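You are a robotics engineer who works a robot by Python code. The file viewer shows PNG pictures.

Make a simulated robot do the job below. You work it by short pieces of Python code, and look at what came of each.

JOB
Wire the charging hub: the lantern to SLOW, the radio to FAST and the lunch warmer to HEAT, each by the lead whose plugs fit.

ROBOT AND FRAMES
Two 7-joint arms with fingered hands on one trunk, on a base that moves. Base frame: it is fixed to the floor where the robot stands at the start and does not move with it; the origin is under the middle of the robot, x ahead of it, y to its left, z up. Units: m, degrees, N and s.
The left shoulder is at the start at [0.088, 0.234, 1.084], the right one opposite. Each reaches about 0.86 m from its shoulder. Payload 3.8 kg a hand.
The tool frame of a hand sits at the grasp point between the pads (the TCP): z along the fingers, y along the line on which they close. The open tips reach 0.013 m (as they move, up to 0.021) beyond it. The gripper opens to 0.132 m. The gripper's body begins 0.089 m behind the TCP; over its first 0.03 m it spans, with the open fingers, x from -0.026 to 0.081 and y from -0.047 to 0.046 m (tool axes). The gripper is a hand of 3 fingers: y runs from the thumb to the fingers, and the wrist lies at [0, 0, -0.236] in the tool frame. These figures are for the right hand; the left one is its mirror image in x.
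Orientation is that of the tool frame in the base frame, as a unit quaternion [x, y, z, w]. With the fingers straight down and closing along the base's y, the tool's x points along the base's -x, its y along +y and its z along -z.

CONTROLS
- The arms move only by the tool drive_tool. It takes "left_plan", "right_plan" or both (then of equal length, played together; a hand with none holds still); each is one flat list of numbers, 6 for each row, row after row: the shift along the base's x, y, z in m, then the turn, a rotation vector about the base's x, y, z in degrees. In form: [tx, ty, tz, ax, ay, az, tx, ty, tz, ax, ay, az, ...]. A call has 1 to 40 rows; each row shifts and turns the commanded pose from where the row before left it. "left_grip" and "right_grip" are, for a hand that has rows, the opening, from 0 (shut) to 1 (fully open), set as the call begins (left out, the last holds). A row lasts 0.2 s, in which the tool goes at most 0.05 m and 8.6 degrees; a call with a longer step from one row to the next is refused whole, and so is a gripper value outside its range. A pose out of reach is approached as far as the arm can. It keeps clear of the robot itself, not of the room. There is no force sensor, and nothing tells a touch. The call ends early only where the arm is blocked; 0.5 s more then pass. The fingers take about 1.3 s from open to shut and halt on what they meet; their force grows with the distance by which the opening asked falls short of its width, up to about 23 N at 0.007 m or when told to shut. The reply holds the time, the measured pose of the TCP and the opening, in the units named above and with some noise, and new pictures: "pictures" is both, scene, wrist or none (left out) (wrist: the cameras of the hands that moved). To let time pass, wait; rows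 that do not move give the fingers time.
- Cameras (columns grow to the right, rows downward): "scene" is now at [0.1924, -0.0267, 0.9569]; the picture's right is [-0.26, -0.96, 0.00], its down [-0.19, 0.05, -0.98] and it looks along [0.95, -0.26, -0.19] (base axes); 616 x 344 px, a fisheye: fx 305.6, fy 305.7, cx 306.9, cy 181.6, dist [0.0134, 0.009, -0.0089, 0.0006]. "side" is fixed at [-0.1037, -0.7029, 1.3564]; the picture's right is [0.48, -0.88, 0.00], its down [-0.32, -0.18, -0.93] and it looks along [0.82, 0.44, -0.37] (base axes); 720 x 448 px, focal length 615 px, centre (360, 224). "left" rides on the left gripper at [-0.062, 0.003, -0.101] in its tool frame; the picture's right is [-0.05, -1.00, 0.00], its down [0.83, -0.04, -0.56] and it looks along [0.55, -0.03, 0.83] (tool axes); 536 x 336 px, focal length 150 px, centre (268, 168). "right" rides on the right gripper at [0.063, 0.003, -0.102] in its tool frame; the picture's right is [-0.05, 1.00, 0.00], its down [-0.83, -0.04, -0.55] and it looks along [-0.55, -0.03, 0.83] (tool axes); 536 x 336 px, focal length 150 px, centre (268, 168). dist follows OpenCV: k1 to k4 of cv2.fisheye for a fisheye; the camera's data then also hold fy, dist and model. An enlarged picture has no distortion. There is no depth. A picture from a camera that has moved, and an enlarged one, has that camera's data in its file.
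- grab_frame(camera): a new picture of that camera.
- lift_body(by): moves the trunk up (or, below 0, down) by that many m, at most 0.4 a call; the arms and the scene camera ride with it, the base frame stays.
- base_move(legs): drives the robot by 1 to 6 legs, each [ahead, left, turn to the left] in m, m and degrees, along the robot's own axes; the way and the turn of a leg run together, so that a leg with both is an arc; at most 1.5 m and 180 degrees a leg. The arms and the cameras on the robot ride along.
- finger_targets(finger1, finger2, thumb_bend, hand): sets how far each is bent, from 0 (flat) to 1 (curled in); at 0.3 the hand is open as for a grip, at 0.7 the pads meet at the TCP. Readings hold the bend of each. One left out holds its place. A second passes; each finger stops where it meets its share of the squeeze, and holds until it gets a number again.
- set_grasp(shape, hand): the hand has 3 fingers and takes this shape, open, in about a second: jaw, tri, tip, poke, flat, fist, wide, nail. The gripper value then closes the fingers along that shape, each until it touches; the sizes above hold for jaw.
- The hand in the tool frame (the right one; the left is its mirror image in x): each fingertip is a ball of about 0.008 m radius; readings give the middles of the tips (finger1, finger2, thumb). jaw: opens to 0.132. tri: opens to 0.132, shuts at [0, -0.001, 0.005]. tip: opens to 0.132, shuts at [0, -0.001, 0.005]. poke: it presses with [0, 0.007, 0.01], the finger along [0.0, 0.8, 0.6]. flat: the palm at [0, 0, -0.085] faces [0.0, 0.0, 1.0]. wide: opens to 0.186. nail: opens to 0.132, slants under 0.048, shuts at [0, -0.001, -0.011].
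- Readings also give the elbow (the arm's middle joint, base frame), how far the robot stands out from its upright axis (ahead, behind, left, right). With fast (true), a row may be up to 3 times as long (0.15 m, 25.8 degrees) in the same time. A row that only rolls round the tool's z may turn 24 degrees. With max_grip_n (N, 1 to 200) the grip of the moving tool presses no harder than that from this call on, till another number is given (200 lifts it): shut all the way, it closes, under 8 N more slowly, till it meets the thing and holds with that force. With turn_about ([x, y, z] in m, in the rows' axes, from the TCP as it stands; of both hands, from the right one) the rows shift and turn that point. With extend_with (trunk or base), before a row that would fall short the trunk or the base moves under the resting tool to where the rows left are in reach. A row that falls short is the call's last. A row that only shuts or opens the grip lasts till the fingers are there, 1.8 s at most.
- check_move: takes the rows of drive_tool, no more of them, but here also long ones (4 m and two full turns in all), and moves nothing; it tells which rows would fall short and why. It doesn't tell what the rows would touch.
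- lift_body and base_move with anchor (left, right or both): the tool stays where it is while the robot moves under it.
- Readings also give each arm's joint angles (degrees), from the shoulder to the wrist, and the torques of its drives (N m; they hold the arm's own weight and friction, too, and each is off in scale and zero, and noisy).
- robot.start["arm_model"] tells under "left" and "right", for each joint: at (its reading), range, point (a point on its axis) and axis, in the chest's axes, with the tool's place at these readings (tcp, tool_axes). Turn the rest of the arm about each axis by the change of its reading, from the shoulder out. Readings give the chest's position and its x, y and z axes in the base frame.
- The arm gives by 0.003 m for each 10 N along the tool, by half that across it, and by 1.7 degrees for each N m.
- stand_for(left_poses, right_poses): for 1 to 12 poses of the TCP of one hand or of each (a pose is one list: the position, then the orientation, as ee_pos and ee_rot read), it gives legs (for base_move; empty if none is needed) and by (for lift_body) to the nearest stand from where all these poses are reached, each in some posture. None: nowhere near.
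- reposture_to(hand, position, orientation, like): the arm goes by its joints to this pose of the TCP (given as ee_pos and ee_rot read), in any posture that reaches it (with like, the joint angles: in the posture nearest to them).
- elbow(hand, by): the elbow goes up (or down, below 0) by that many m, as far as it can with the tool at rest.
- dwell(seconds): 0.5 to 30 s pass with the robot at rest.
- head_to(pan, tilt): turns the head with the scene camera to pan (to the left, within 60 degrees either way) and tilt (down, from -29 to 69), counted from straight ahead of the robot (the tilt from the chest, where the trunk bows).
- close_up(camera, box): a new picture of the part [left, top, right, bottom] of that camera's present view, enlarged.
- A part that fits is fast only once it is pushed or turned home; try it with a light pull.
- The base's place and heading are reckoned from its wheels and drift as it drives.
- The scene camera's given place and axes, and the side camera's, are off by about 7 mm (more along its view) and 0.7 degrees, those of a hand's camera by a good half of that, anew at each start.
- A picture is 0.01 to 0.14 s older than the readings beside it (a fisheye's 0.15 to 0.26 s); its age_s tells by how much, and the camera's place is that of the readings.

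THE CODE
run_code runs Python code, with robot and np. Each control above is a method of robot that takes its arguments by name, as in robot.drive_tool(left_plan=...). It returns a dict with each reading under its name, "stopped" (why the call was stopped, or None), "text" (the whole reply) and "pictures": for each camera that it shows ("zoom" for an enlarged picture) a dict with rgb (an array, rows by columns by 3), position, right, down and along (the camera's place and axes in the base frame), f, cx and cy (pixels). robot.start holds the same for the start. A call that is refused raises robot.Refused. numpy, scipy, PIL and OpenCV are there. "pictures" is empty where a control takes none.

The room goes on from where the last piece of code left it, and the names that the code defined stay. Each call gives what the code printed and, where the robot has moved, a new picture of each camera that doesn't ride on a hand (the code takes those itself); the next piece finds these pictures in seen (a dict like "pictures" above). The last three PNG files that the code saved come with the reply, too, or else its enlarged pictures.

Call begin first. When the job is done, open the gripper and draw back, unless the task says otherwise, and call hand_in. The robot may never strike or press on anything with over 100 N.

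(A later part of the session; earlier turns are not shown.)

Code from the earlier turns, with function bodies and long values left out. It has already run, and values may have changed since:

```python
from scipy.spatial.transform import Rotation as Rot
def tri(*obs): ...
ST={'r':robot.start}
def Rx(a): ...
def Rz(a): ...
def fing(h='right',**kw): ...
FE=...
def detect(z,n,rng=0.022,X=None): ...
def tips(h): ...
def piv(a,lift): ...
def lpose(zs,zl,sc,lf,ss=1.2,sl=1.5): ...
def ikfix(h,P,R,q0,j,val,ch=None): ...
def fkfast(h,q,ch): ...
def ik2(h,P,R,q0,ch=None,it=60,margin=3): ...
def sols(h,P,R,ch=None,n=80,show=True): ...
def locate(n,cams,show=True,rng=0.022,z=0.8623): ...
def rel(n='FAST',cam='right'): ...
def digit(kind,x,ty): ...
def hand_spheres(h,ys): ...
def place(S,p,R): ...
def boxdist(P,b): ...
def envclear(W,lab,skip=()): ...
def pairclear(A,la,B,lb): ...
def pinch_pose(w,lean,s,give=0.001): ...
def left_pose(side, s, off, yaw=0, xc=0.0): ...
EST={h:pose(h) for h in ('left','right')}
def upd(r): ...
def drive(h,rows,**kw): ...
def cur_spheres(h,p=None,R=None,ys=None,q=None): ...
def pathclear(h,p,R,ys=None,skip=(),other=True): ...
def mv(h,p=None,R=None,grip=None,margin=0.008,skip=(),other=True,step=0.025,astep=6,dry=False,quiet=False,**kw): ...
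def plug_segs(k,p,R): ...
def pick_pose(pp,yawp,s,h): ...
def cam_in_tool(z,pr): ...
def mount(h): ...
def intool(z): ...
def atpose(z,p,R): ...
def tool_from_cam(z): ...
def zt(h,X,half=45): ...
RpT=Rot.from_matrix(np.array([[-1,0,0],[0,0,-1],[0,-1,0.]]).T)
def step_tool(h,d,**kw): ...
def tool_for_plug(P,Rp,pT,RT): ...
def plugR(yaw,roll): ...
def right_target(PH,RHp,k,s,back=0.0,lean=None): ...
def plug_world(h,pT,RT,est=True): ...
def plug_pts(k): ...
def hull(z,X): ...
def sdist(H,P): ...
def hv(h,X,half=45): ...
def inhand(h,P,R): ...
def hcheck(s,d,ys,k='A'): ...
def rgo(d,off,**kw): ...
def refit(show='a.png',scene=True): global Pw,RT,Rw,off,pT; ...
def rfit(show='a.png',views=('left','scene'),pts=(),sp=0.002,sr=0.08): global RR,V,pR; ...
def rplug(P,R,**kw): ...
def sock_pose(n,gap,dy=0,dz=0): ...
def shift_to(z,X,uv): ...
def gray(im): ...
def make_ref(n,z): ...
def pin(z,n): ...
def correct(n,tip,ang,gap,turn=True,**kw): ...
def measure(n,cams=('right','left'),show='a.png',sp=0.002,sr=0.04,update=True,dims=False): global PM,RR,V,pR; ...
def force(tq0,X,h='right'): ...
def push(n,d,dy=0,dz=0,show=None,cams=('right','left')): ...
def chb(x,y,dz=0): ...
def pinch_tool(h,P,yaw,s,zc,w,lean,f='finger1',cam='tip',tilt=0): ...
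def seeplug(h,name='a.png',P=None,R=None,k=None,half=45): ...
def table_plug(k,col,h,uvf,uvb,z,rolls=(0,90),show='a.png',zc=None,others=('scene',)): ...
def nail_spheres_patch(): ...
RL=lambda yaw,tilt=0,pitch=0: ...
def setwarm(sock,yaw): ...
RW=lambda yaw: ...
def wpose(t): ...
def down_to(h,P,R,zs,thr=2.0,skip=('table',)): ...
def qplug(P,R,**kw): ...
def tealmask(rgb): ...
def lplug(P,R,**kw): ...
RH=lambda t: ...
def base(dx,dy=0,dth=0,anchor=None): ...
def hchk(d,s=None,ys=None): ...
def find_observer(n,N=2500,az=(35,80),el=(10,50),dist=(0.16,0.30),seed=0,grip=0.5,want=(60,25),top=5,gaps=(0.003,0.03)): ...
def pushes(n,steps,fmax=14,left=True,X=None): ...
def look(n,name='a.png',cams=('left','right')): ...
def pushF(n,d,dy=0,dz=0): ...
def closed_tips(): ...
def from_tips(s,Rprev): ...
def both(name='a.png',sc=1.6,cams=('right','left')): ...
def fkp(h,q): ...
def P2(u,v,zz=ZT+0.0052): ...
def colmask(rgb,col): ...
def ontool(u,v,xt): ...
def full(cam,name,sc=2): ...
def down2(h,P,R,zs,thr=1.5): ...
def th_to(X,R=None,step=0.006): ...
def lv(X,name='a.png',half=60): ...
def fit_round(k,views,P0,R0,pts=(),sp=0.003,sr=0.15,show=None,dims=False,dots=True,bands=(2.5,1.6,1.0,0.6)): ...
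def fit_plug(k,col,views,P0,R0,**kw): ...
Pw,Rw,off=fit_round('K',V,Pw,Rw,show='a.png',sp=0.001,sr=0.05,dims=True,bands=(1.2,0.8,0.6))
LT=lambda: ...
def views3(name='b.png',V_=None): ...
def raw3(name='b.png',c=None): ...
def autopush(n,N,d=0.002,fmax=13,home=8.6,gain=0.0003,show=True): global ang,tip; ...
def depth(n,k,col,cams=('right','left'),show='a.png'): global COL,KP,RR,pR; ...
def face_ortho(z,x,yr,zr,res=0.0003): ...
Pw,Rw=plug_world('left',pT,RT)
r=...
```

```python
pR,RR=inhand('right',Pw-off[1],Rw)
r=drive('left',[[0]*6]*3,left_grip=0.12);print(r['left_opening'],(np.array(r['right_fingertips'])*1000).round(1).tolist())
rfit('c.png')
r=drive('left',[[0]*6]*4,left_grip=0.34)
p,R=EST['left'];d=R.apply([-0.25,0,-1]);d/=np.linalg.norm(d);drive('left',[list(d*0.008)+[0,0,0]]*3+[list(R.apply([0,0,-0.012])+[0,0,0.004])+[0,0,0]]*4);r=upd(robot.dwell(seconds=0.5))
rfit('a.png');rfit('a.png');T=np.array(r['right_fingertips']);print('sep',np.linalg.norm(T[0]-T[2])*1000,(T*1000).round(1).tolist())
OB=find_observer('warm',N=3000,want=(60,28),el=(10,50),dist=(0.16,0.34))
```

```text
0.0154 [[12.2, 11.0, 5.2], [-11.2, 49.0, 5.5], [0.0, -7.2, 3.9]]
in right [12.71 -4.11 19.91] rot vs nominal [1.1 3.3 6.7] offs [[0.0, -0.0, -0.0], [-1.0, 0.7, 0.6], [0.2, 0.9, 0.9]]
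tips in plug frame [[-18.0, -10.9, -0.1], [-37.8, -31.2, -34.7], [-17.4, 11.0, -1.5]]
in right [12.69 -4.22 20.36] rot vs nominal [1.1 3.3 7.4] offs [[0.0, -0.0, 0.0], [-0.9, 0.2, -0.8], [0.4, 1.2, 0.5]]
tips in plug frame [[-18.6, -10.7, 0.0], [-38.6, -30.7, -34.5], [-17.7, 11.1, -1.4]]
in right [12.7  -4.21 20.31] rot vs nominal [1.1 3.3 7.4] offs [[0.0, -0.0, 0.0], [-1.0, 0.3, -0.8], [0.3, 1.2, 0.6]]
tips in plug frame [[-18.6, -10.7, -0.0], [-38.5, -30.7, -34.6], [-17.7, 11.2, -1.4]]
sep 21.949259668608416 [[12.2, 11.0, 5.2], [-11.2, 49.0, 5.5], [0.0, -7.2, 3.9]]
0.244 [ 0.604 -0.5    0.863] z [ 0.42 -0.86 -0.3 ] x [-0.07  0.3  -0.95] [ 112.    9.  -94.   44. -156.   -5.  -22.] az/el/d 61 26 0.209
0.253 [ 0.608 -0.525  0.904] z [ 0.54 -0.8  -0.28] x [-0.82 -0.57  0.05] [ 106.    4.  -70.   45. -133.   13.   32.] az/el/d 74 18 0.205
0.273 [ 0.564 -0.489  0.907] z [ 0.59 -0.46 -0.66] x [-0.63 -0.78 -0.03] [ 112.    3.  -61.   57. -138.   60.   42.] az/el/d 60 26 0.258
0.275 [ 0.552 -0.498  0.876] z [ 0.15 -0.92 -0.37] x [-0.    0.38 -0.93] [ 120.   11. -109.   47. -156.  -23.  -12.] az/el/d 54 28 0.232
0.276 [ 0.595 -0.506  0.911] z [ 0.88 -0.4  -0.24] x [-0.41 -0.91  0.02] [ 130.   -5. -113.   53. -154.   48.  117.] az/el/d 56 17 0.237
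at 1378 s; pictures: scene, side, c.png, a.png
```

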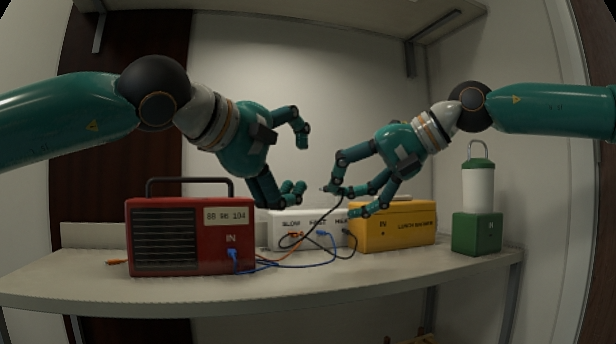

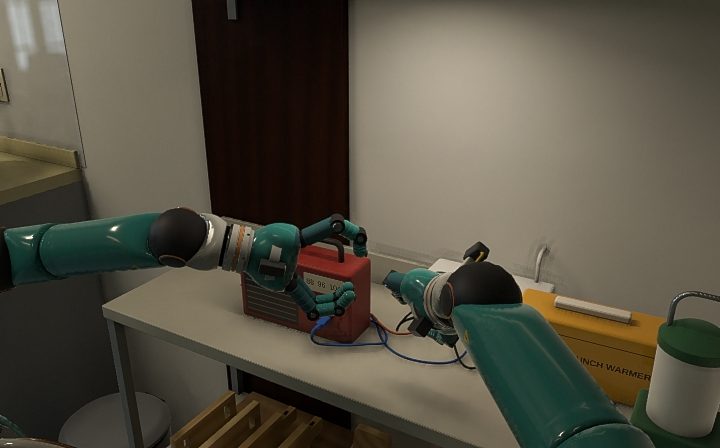

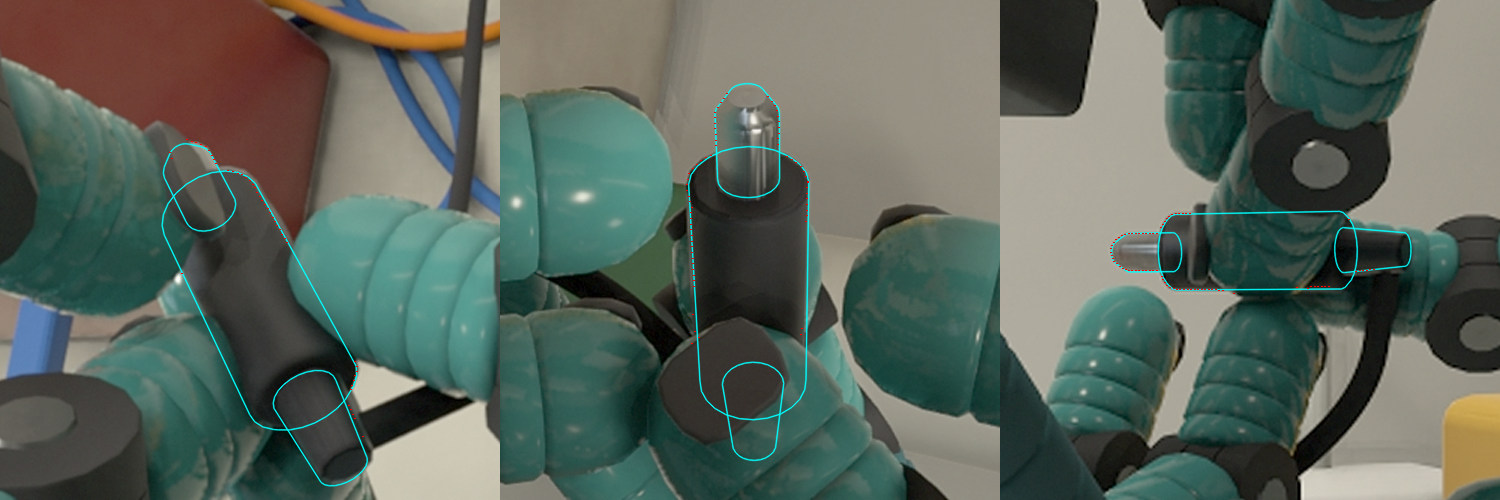

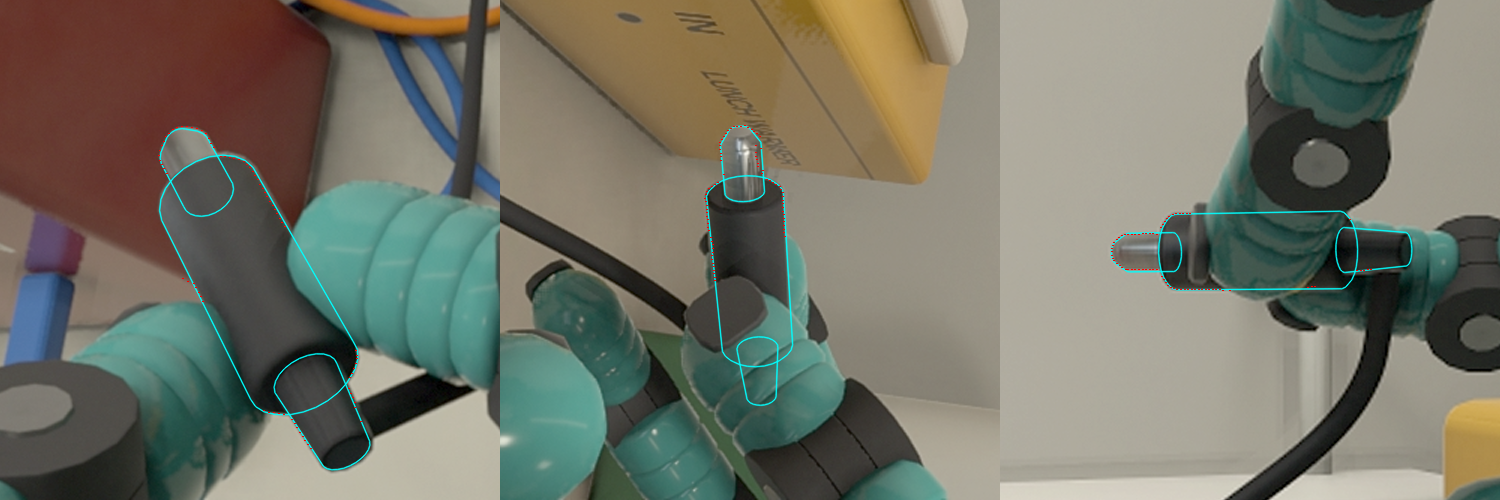

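```python
fing(finger2=0.61)
rplug([0.585,-0.51,0.94],plugR(15,5),step=0.02,astep=5,quiet=True)
rplug(*sock_pose('warm',0.04,0.01,0.035),step=0.02,astep=5)
rplug(*sock_pose('warm',0.02,0,0.002),step=0.012,astep=5,margin=0.003);upd(robot.dwell(seconds=0.5))
print(ST['r']['right_elbow'],ST['r']['stands out']);both('b.png',1.5)
OB=find_observer('warm',N=6000,want=(60,32),el=(22,55),dist=(0.18,0.36),top=0,seed=1)
def okob(o,zmin=0.885):
    W,lab=hand_spheres('left',[0.0415]*3);W=place(W,o[1],o[2]);return (W[:,2]-W[:,3]).min()>zmin and o[3][5]>15 and abs(o[3][4])<155
OB=[o for o in OB if okob(o)]
for o in OB[:5]: print(round(o[0],3),o[1].round(3),'z',o[2].apply([0,0,1]).round(2),'x',o[2].apply([1,0,0]).round(2),o[3].round(),round(o[4]),round(o[5]),round(o[6],3))
```

```text
right bend [0.71, 0.61, 0.7] tips [[11.3, 6.3, 3.1], [-12.8, 23.5, 5.8], [-0.1, -11.8, 5.0]]
right [ 0.5846 -0.5801  0.8953] err [-1.4 -0.7  1.2] [ 0.   0.1 -0.2] open 0.0061 q [47, 80, -23, 116, -158, 57, 7] {}
right [ 0.6071 -0.5894  0.8619] err [1.1 0.  0.8] [ 0.   0.1 -0.2] open 0.0061 q [48, 75, -26, 109, -162, 52, 5] {'table': (9, 'f2', 1.0)}
[0.1486, -0.7229, 0.9759] [0.687, 0.28, 0.358, 0.599]
0.278 [ 0.605 -0.532  0.944] z [ 0.58 -0.76 -0.29] x [-0.6  -0.16 -0.78] [ 117.    6.  -85.   49. -147.   16.   10.] 64 43 0.231
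0.283 [ 0.601 -0.512  0.937] z [ 0.7  -0.58 -0.42] x [-0.59 -0.14 -0.79] [ 120.    6.  -84.   55. -144.   36.    7.] 60 43 0.243
0.284 [ 0.576 -0.486  0.933] z [ 0.57 -0.57 -0.59] x [-0.79 -0.58 -0.2 ] [ 115.   10.  -69.   61. -129.   49.   27.] 66 32 0.265
0.286 [ 0.618 -0.505  0.96 ] z [ 0.61 -0.73 -0.31] x [-0.65 -0.69  0.32] [ 104.    5.  -53.   54. -146.   31.   48.] 73 26 0.241
0.286 [ 0.631 -0.476  0.916] z [ 0.66 -0.54 -0.51] x [-0.25  0.49 -0.84] [ 131.    7. -108.   50. -115.   24.  -36.] 62 44 0.229
at 1384 s; pictures: scene, side, b.png
```

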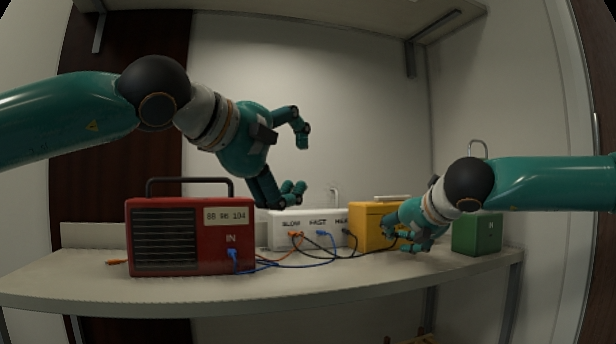

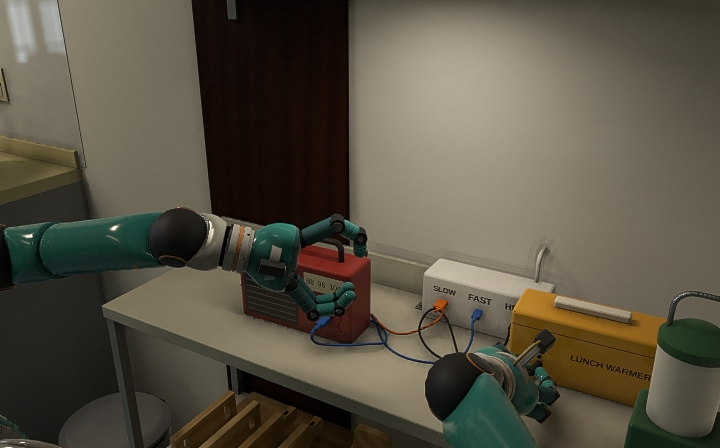

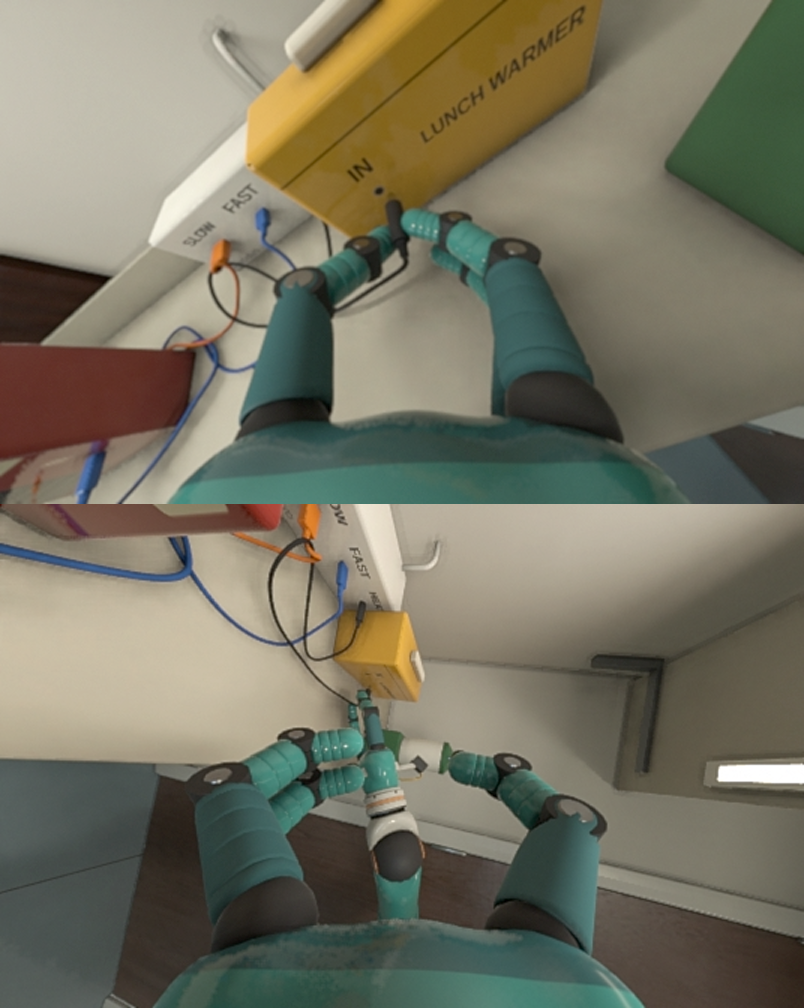

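```python
upd(robot.elbow(hand='right',by=0.05));print(ST['r']['right_joint angles'],ST['r']['stands out'])
r=upd(robot.set_grasp(shape='jaw',hand='left'));r=drive('left',[[0]*6]*3,left_grip=0.5,max_grip_n=12)
mv('left',[0.56,-0.44,0.98],quiet=True);mv('left',*OB[2][1:3],grip=0.5);upd(robot.dwell(seconds=0.5))
S=FE['warm'][0];zs=[hv('right',S+[0,0,0.012],45),hv('left',S+[0,0,0.012],45)];D=[detect(z,'warm',0.012) for z in zs];print([(round(d[1],2),np.round(np.array(d[2])*1000,1)) for d in D])
rfit('a.png',views=('left',))
```

```text
[58.4, 82.7, -43.2, 109.2, -164.0, 49.0, 18.9] [0.687, 0.28, 0.358, 0.598]
left [ 0.5729 -0.4851  0.9312] err [-2.6  1.2 -1.8] [ 0.2 -0.1  0. ] open 0.066 q [114, 10, -68, 62, -131, 49, 27] {}
[(0.99, array([-5.8, -2.9], dtype=float32)), (0.99, array([ 0.2, -2.4], dtype=float32))]
in right [15.15 -5.96 20.01] rot vs nominal [ 1.   0.7 -4.8] offs [[0.0, -0.0, 0.0], [-1.0, 0.9, -1.1]]
tips in plug frame [[-18.6, -11.7, -0.1], [-30.2, -15.2, -26.6], [-19.2, 9.3, -2.5]]
at 1392 s; pictures: scene, side, a.png
```

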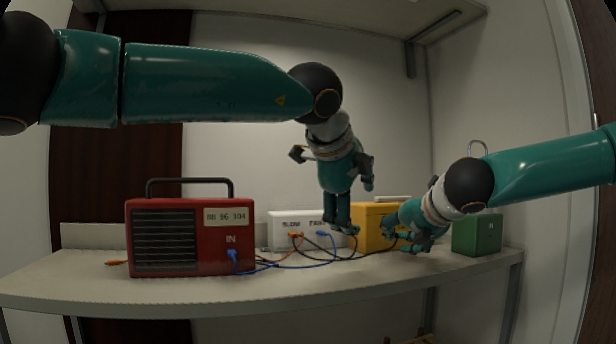

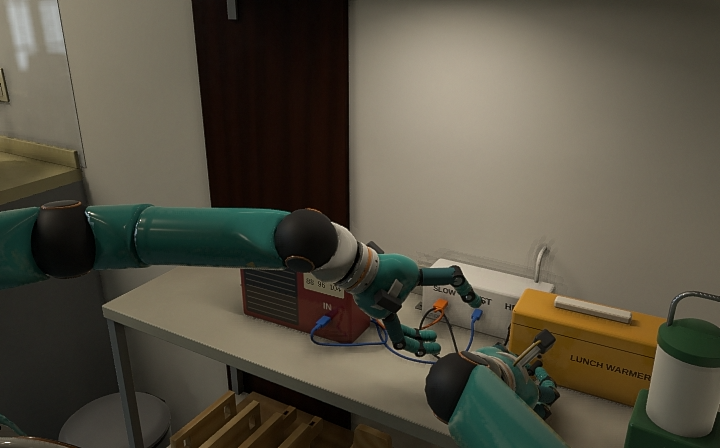

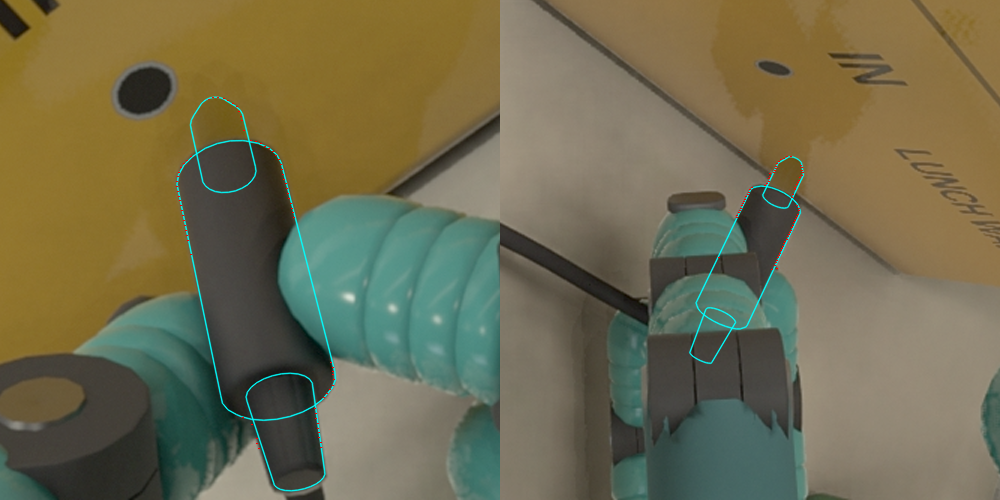

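```python
rfit('a.png',views=('left',))
X,e=tri(*[(z,*d[0]) for z,d in zip(zs,D)]);print(X,e)
for roll in (-10,0,10):
    P_,R_=tool_for_plug(X+[-0.009,0,0],Rx(roll),pR,RR);print(roll,ik2('right',P_,R_,ST['r']['right_joint angles'],margin=0)[0].round())
P_,R_=tool_for_plug(X+[-0.009,0,0],Rx(0),pR,RR);sols('right',P_,R_,n=40);print(ST['r']['right_elbow'])
```

```text
in right [15.24 -5.91 19.69] rot vs nominal [ 1.   0.7 -5.1] offs [[0.0, -0.0, 0.0], [-1.3, 0.8, -0.9]]
tips in plug frame [[-18.3, -11.7, -0.3], [-29.9, -15.2, -26.8], [-18.9, 9.4, -2.7]]
[ 0.6558 -0.59    0.8622] [0.0009 0.0009]
-10 [  65.   86.  -50.  104. -154.   37.   -1.]
0 [  63.   87.  -49.  102. -150.   29.    4.]
10 [  61.   88.  -49.  100. -146.   21.    9.]
   [ 55.  15.  38. 101.  22. -77.  93.] elbow [ 0.2  -0.49  0.8 ]
   [  57.   13.   40.  102. -159.   78.  -90.] elbow [ 0.21 -0.48  0.8 ]
   [  45.   35.   18.  101. -147.   65.  -64.] elbow [ 0.16 -0.6   0.82]
   [ 72.   0.  61. 102.   9. -83.  69.] elbow [ 0.25 -0.4   0.84]
   [ 42.  49.   6. 101.  38. -56. 130.] elbow [ 0.14 -0.66  0.86]
   [  42.   60.   -3.  101. -141.   49.  -38.] elbow [ 0.14 -0.7   0.9 ]
   [ 51.  80. -30. 101.  36. -35. 169.] elbow [ 0.15 -0.73  1.01]
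   [112.  -2. 112. 102. -16. -80.  25.] elbow [ 0.33 -0.32  1.02]
   [ 118.    1.  120.  102.  160.   78. -162.] elbow [ 0.34 -0.33  1.05]
   [  70.   89.  -59.  102.   26.  -28. -169.] elbow [ 0.16 -0.73  1.07]
   [131.  12. 139. 102. -29. -70.   0.] elbow [ 0.34 -0.37  1.13]
   [-39. 143.  24.  94. -25. -24. -81.] elbow [ 0.22 -0.64  1.19]
[0.1605, -0.7322, 1.0286]
at 1392 s; pictures: a.png
```

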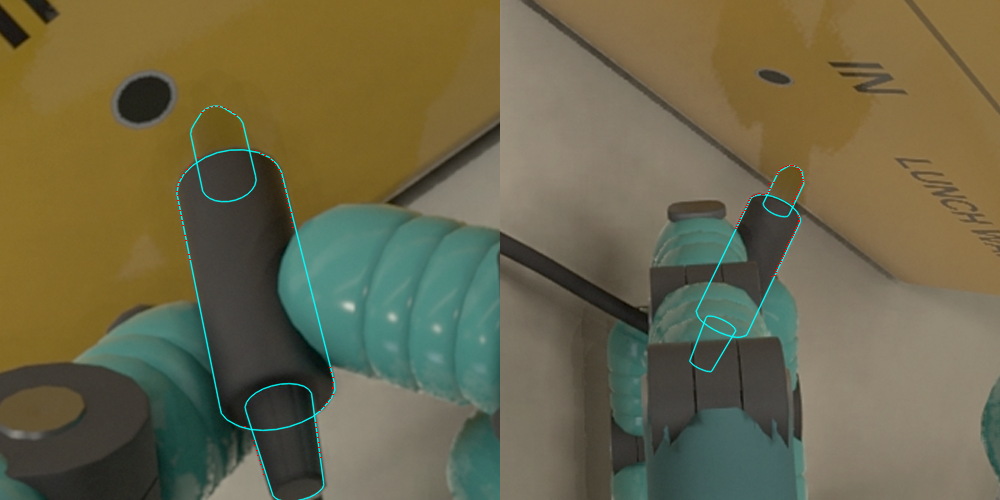

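```python
FE['warm'][0]=np.array([0.656,-0.590,0.862]);make_ref('warm',zs[0])
rplug(*sock_pose('warm',0.008,0,0.0005),step=0.006,astep=3,margin=0.002,other=False);upd(robot.dwell(seconds=0.5))
tip,ang=measure('warm',show='b.png');ang[0]=0
correct('warm',tip,ang,0.002);upd(robot.dwell(seconds=0.5))
tip,ang=measure('warm')
```

```text
ref warm 0.99 [ 0.5 -0.2  0.6]
right [ 0.6146 -0.5896  0.8578] err [ 0.8  0.5 -0.2] [0.1 0.3 0.1] open 0.0062 q [62, 88, -48, 103, -150, 30, 4] {'table': (8, 'f2', 1.0)}
   right pin 0.95 [ 1.  -0.4  1.2]   left pin 0.78 [-0.5 -0.  -0.3]
tip (in, left, up) mm [-6.97 -0.23  1.98] roll,pitch,yaw [0.  0.4 0.5] | in hand [15.5 -6.  19.2] turned [-0.   0.3  0.4] | tq [10.62, 10.84, 6.7, 0.52, -0.36, -0.27, 0.09]
   right pin 0.94 [0.8 0.1 1.1]   left pin 0.74 [-0.5 -0.  -0.3]
tip (in, left, up) mm [-2.54  0.85  0.19] roll,pitch,yaw [0.  0.2 0.1] | in hand [15.6 -6.  18.8] turned [-0.   0.2  0.1] | tq [11.17, 11.7, 6.65, 0.51, -0.35, -0.28, 0.06]
at 1395 s; pictures: scene, side, b.png, a.png
```

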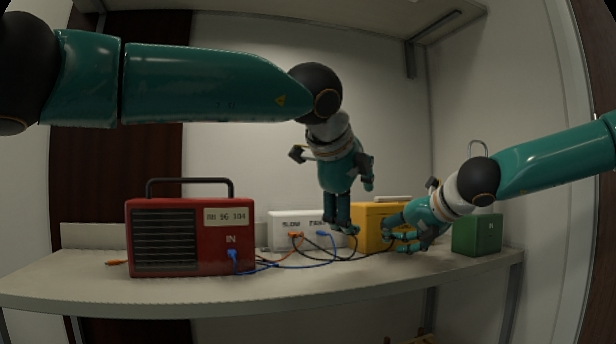

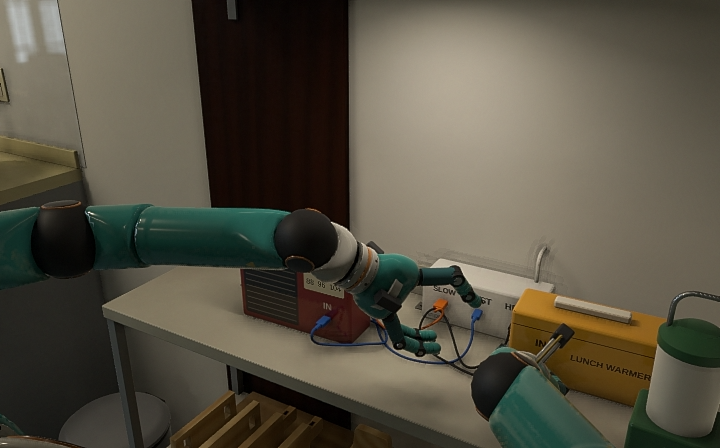

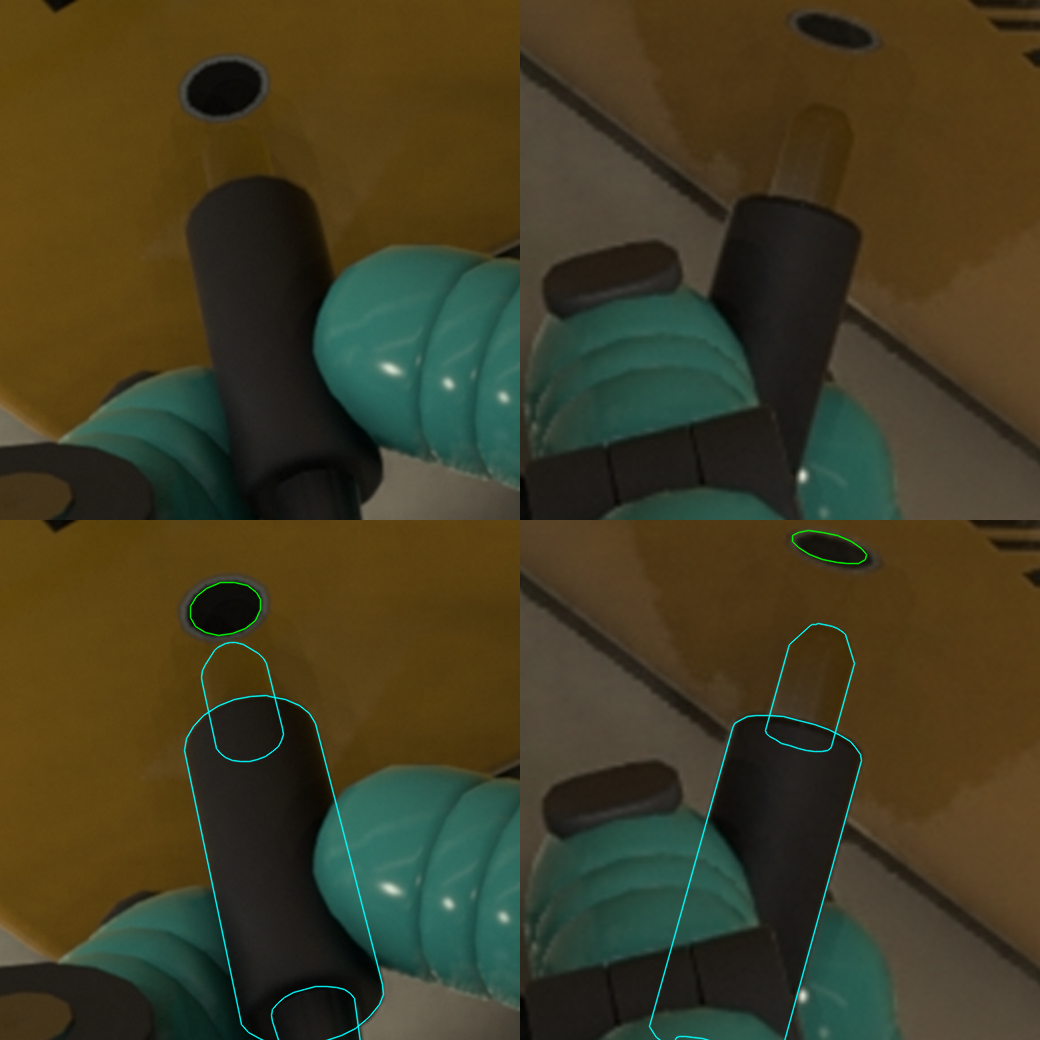

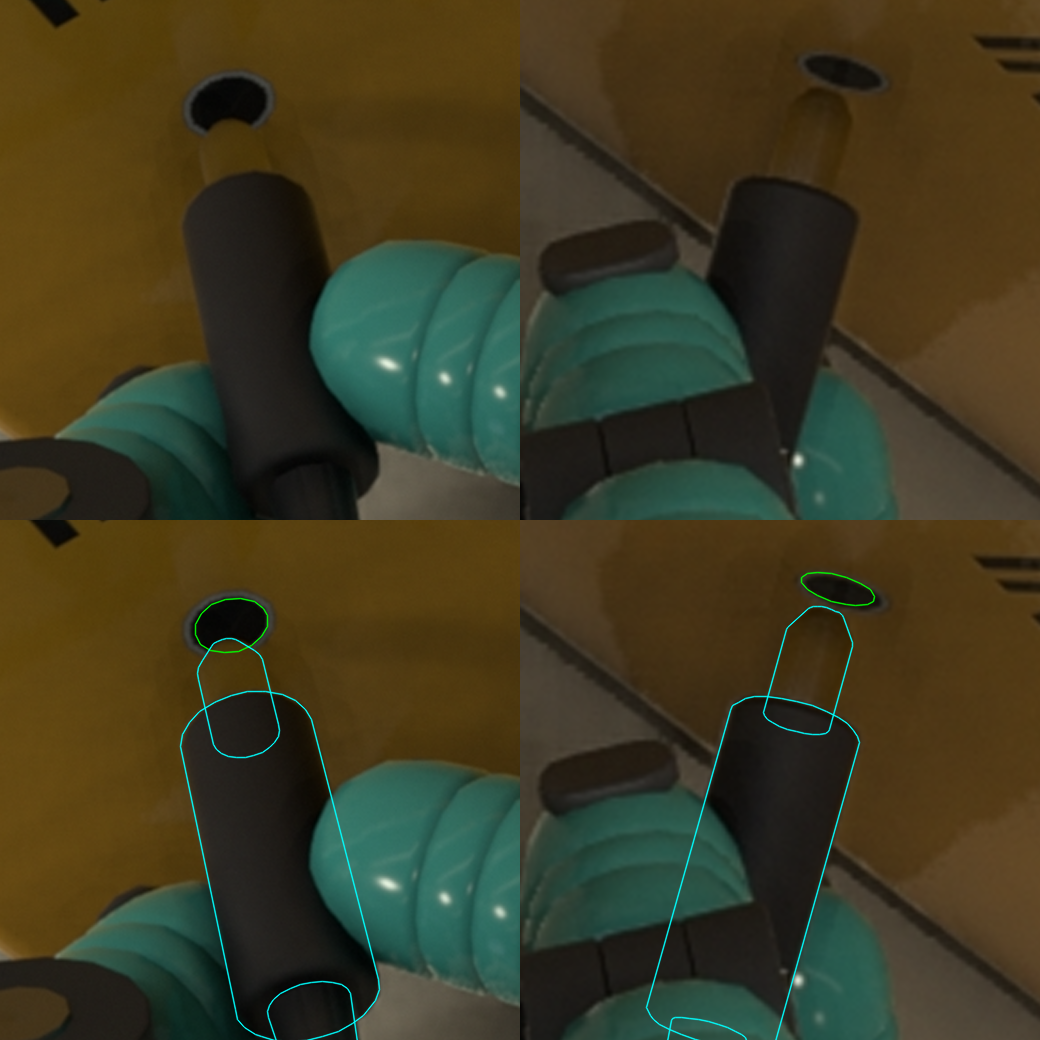

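```python
TQ0=np.array(ST['r']['right_joint torques'])
tip,ang=pushes('warm',[(0.002,-0.0007,0.0003),(0.002,0.0,0.0001)],fmax=6,left=False)
```

```text
right pin 0.93 [ 0.8 -0.2  0.9]   left pin 0.73 [-0.5 -0.  -0.3]
tip (in, left, up) mm [-0.66  0.09  0.24] roll,pitch,yaw [-0.  0.  0.] | in hand [15.7 -6.  18.8] turned [-0.  -0.3 -0.1] | tq [11.05, 11.07, 6.72, 0.51, -0.37, -0.29, 0.06]
   force by hand (in,left,up) N [ 0.9  0.1 -0.3] tips [[11.5, 7.6, 3.1], [0.2, -10.2, 5.2]]
   right pin 0.93 [ 0.6 -0.6  0.5]   left pin 0.72 [-0.6 -0.1 -0.3]
tip (in, left, up) mm [ 0.63 -0.    0.91] roll,pitch,yaw [-0.  -1.4  0.9] | in hand [15.7 -6.4 18.4] turned [-0.  -1.5  0.9] | tq [11.27, 11.69, 6.93, 0.03, -0.43, -0.22, 0.08]
   force by hand (in,left,up) N [ 1.8 -0.4 -0.2] tips [[11.5, 7.6, 3.1], [0.2, -10.2, 5.2]]
at 1397 s; pictures: scene, side, b.png, a.png
```

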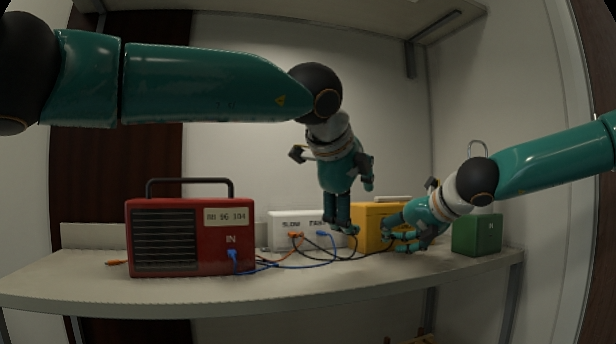

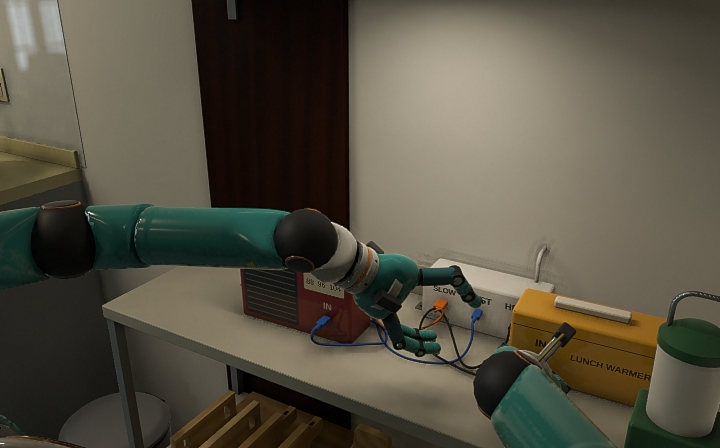

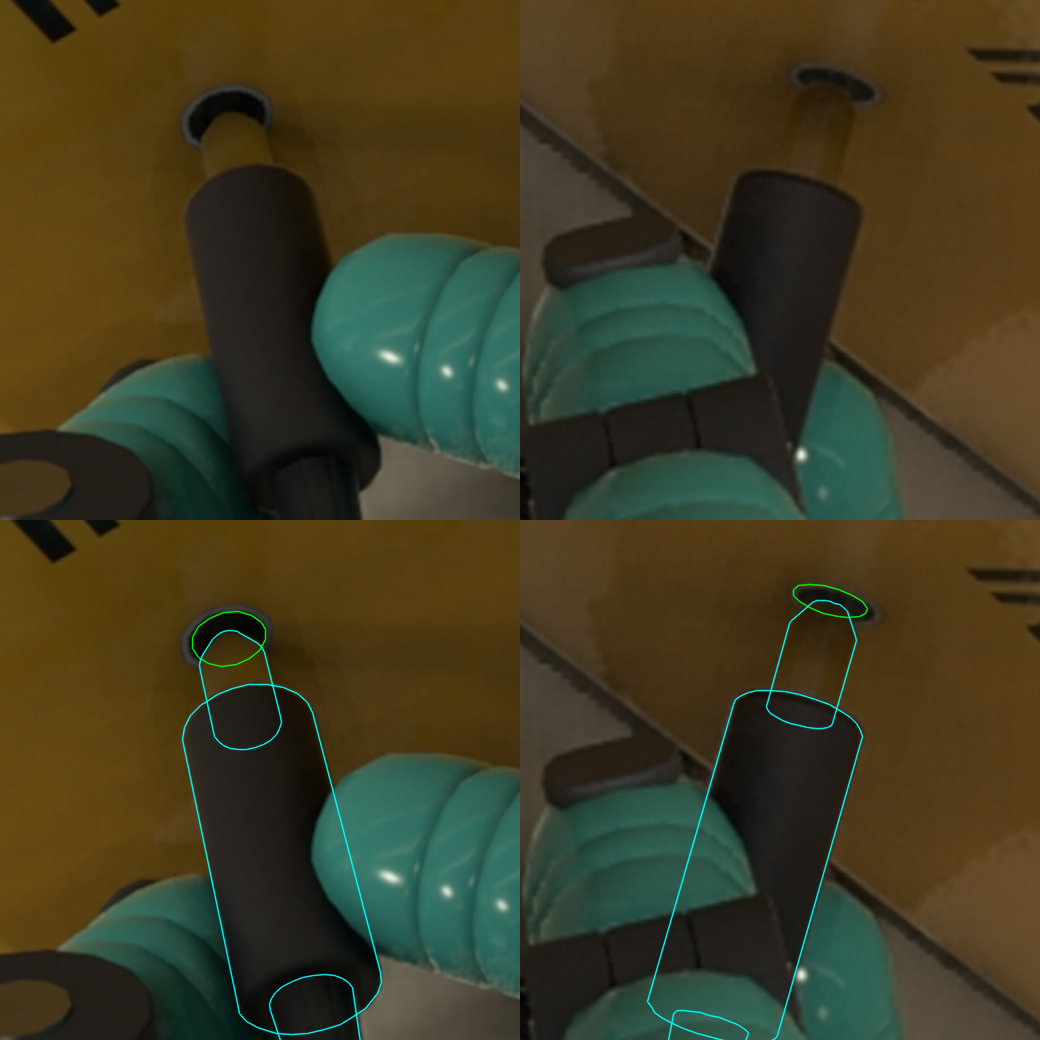

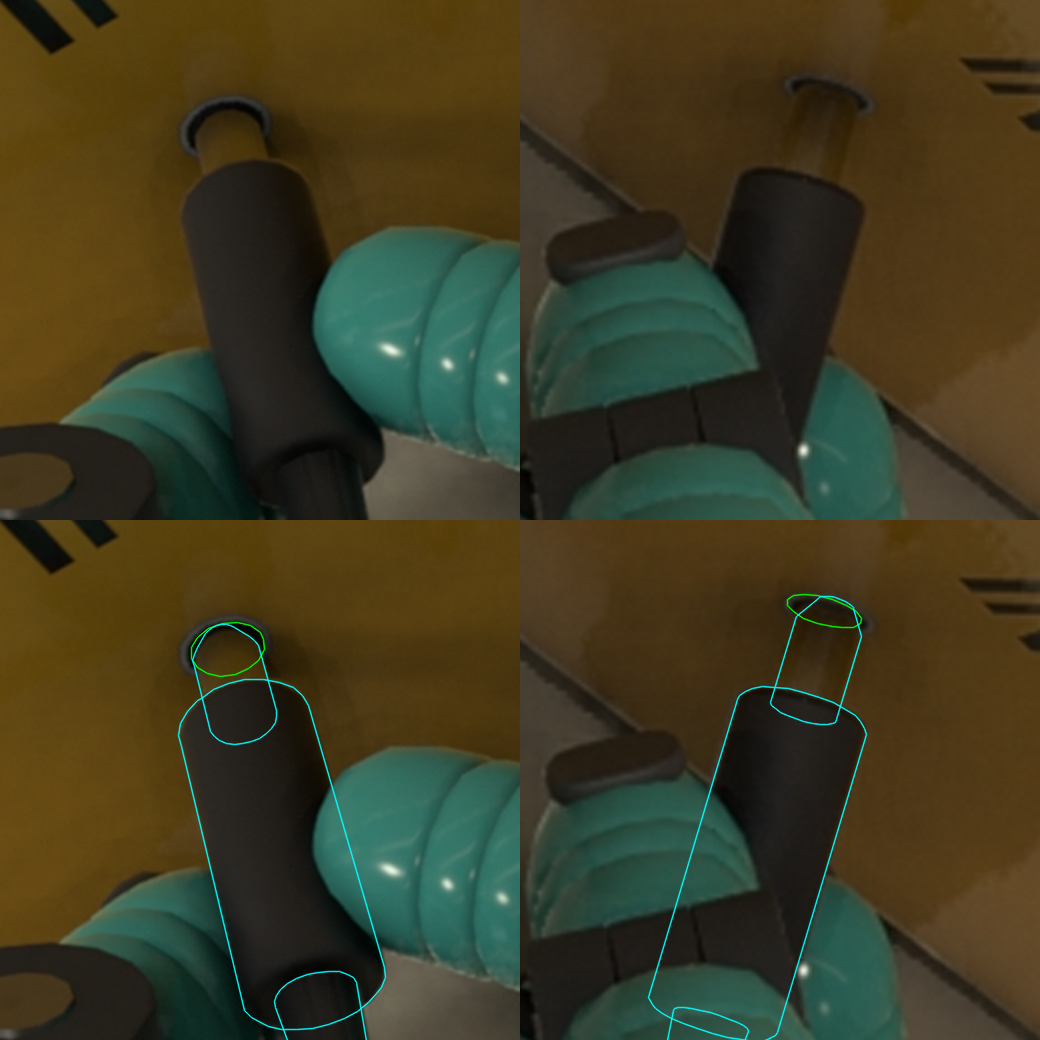

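```python
autopush('warm',6,fmax=11.3,home=7.5)
```

```text
right pin 0.93 [ 0.1 -0.2 -0. ]   left pin 0.7 [-0.7 -0.2 -0.2]
tip (in, left, up) mm [1.39 0.14 0.78] roll,pitch,yaw [-0.1 -0.2  0.3] | in hand [15.7 -5.8 18. ] turned [-0.   1.2 -0.6] | tq [11.71, 10.96, 7.18, 0.3, -0.48, -0.45, 0.06]
   force by hand (in,left,up) N [ 3.3  0.5 -0.3] tips [[11.5, 7.6, 3.1], [0.2, -10.2, 5.2]]
   right pin 0.93 [ 0.4 -0.1  0.4]   left pin 0.68 [-0.8 -0.3 -0.2]
tip (in, left, up) mm [3.07 0.25 0.69] roll,pitch,yaw [-0.1  0.6  0.7] | in hand [15.5 -5.5 17.7] turned [-0.   0.8  0.4] | tq [12.56, 10.81, 7.65, 0.0, -0.61, -0.56, 0.06]
   force by hand (in,left,up) N [ 5.8  0.6 -0.3] tips [[11.5, 7.6, 3.1], [0.5, -10.4, 5.4]]
   right pin 0.92 [0.7 0.4 1. ]   left pin 0.66 [-0.7 -0.2 -0.2]
tip (in, left, up) mm [4.31 0.21 0.79] roll,pitch,yaw [-0.1  1.5 -0.8] | in hand [15.2 -5.2 17.4] turned [-0.   0.9 -1.5] | tq [12.9, 10.61, 7.38, -0.49, -0.55, -0.39, 0.02]
   force by hand (in,left,up) N [ 7.3  0.1 -1.4] tips [[12.1, 7.2, 2.3], [-0.3, -9.0, 4.6]]
   right pin 0.92 [ 0.6 -1.1  0.2]   left pin 0.63 [-0.7 -0.2 -0.2]
tip (in, left, up) mm [4.75 0.14 0.7 ] roll,pitch,yaw [-0.1  3.2 -3.3] | in hand [15.  -7.2 15.8] turned [-0.   1.7 -2.6] | tq [13.85, 10.87, 8.12, 0.04, -0.66, -0.64, 0.05]
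   force by hand (in,left,up) N [5.9 0.6 0.5] tips [[12.0, 4.5, -0.5], [0.1, -10.9, 5.7]]
   right pin 0.92 [ 0.8 -0.   0.9]   left pin 0.63 [-0.6 -0.2 -0.1]
tip (in, left, up) mm [4.82 0.1  0.78] roll,pitch,yaw [-0.1  3.9 -2.2] | in hand [14.8 -6.9 13.8] turned [-0.   0.6  1.1] | tq [13.84, 11.28, 8.32, -0.28, -0.74, -0.53, 0.07]
   force by hand (in,left,up) N [ 5.9 -0.1  0.9] tips [[11.9, 4.6, -1.3], [0.4, -10.3, 3.6]]
   right pin 0.92 [ 0.6 -0.4  0.5]   left pin 0.61 [-0.8 -0.3 -0.1]
tip (in, left, up) mm [5.08 0.17 0.63] roll,pitch,yaw [-0.1  4.2 -1.4] | in hand [14.5 -8.7 12.1] turned [-0.   0.3  0.8] | tq [14.52, 11.01, 8.53, -0.58, -0.77, -0.56, 0.05]
   force by hand (in,left,up) N [8.2 0.  0.5] tips [[12.2, 3.2, -2.5], [0.0, -12.1, 4.4]]
at 1405 s; pictures: scene, side, a.png
```

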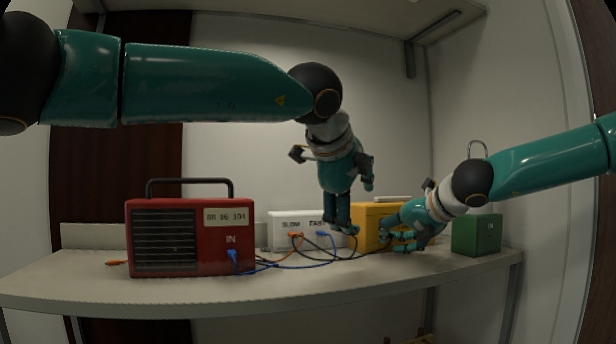

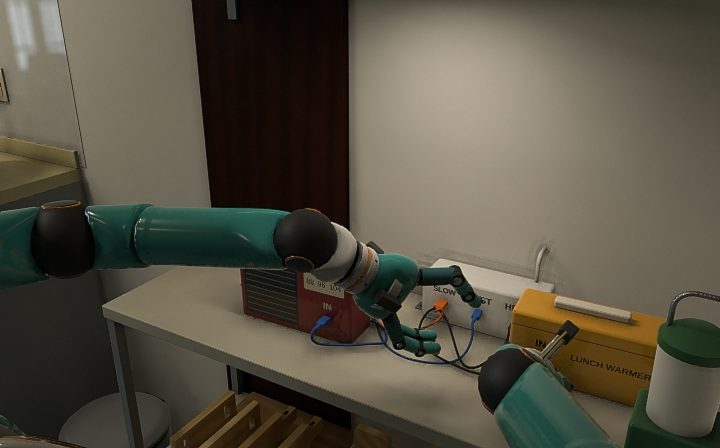

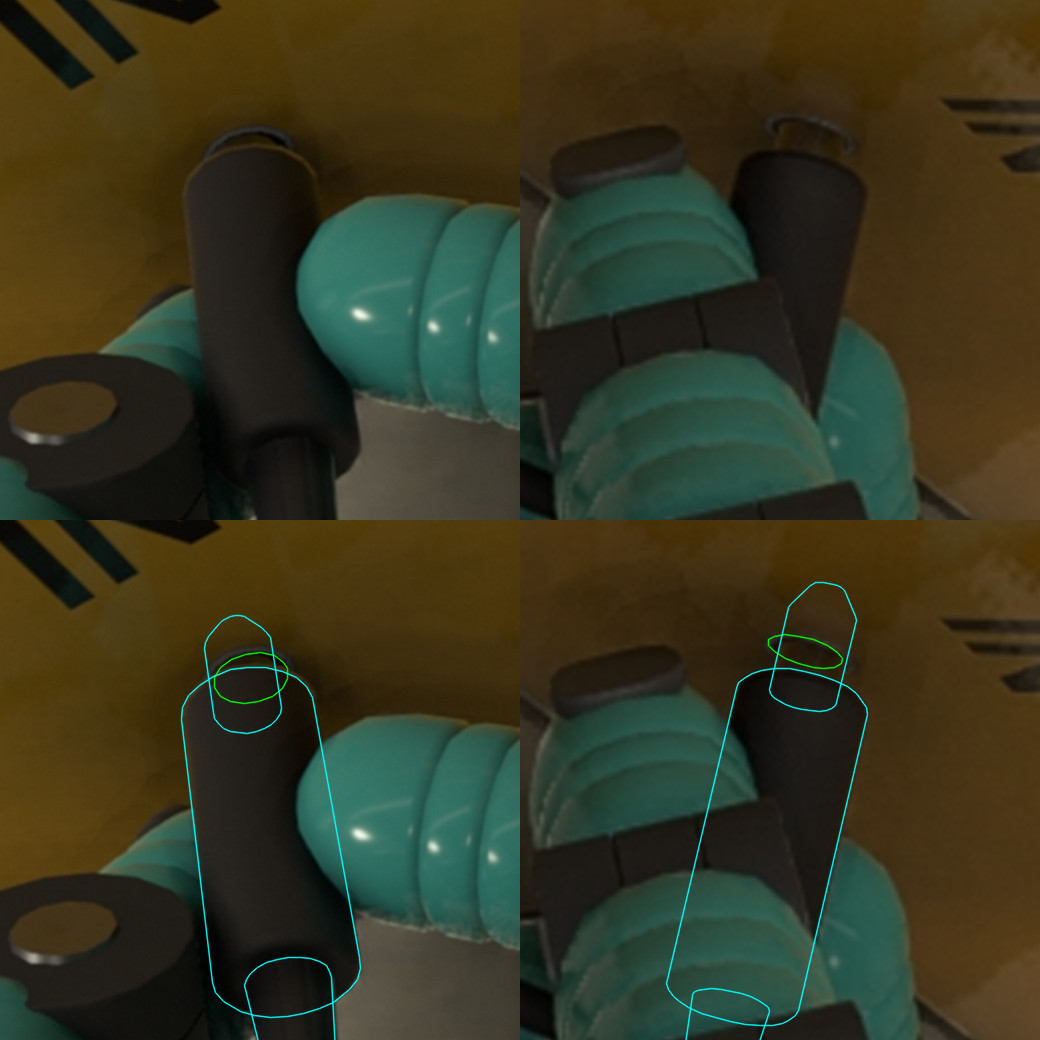

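```python
def tipsP(): print('   tips in plug frame',(RR.inv().apply(np.array(ST['r']['right_fingertips'])-pR)*1000).round(1).tolist())
tipsP()
for i in range(3):
    tip,ang=push('warm',-0.0018,0,-0.0004,show='a.png');tipsP()
    if Rz(FE['warm'][1]).inv().apply(force(TQ0,FE['warm'][0]))[0]<0.5: break
```

```text
tips in plug frame [[-15.5, -10.9, -0.6], [-20.7, -17.9, -32.7], [-12.6, 8.6, -6.9]]
   right pin 0.92 [ 1.2 -0.4  1.2]   left pin 0.62 [-0.7 -0.1 -0.3]
tip (in, left, up) mm [5.   0.19 0.7 ] roll,pitch,yaw [-0.1  3.7 -1. ] | in hand [14.4 -8.5 12.6] turned [-0.  -0.5  0.4] | tq [13.45, 11.11, 7.95, 0.06, -0.61, -0.63, 0.05]
   force by hand (in,left,up) N [5.6 0.7 0.3] tips [[12.2, 3.2, -2.5], [-0.6, -10.0, 4.8]]
   tips in plug frame [[-16.0, -10.7, -0.1], [-21.6, -17.6, -32.1], [-13.2, 7.2, -8.0]]
   right pin 0.92 [ 1.5 -0.4  1.5]   left pin 0.63 [-0.4  0.1 -0.5]
tip (in, left, up) mm [4.96 0.11 0.7 ] roll,pitch,yaw [-0.1  3.2 -1.6] | in hand [14.9 -8.5 13.5] turned [-0.  -0.4 -0.5] | tq [11.87, 10.61, 6.5, 1.5, -0.2, -0.6, 0.02]
   force by hand (in,left,up) N [-0.8  1.6 -0.2] tips [[12.2, 3.2, -2.5], [-0.6, -10.0, 4.8]]
   tips in plug frame [[-16.9, -10.8, -0.0], [-22.6, -17.8, -32.0], [-14.3, 7.2, -7.9]]
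at 1407 s; pictures: scene, side, a.png
```

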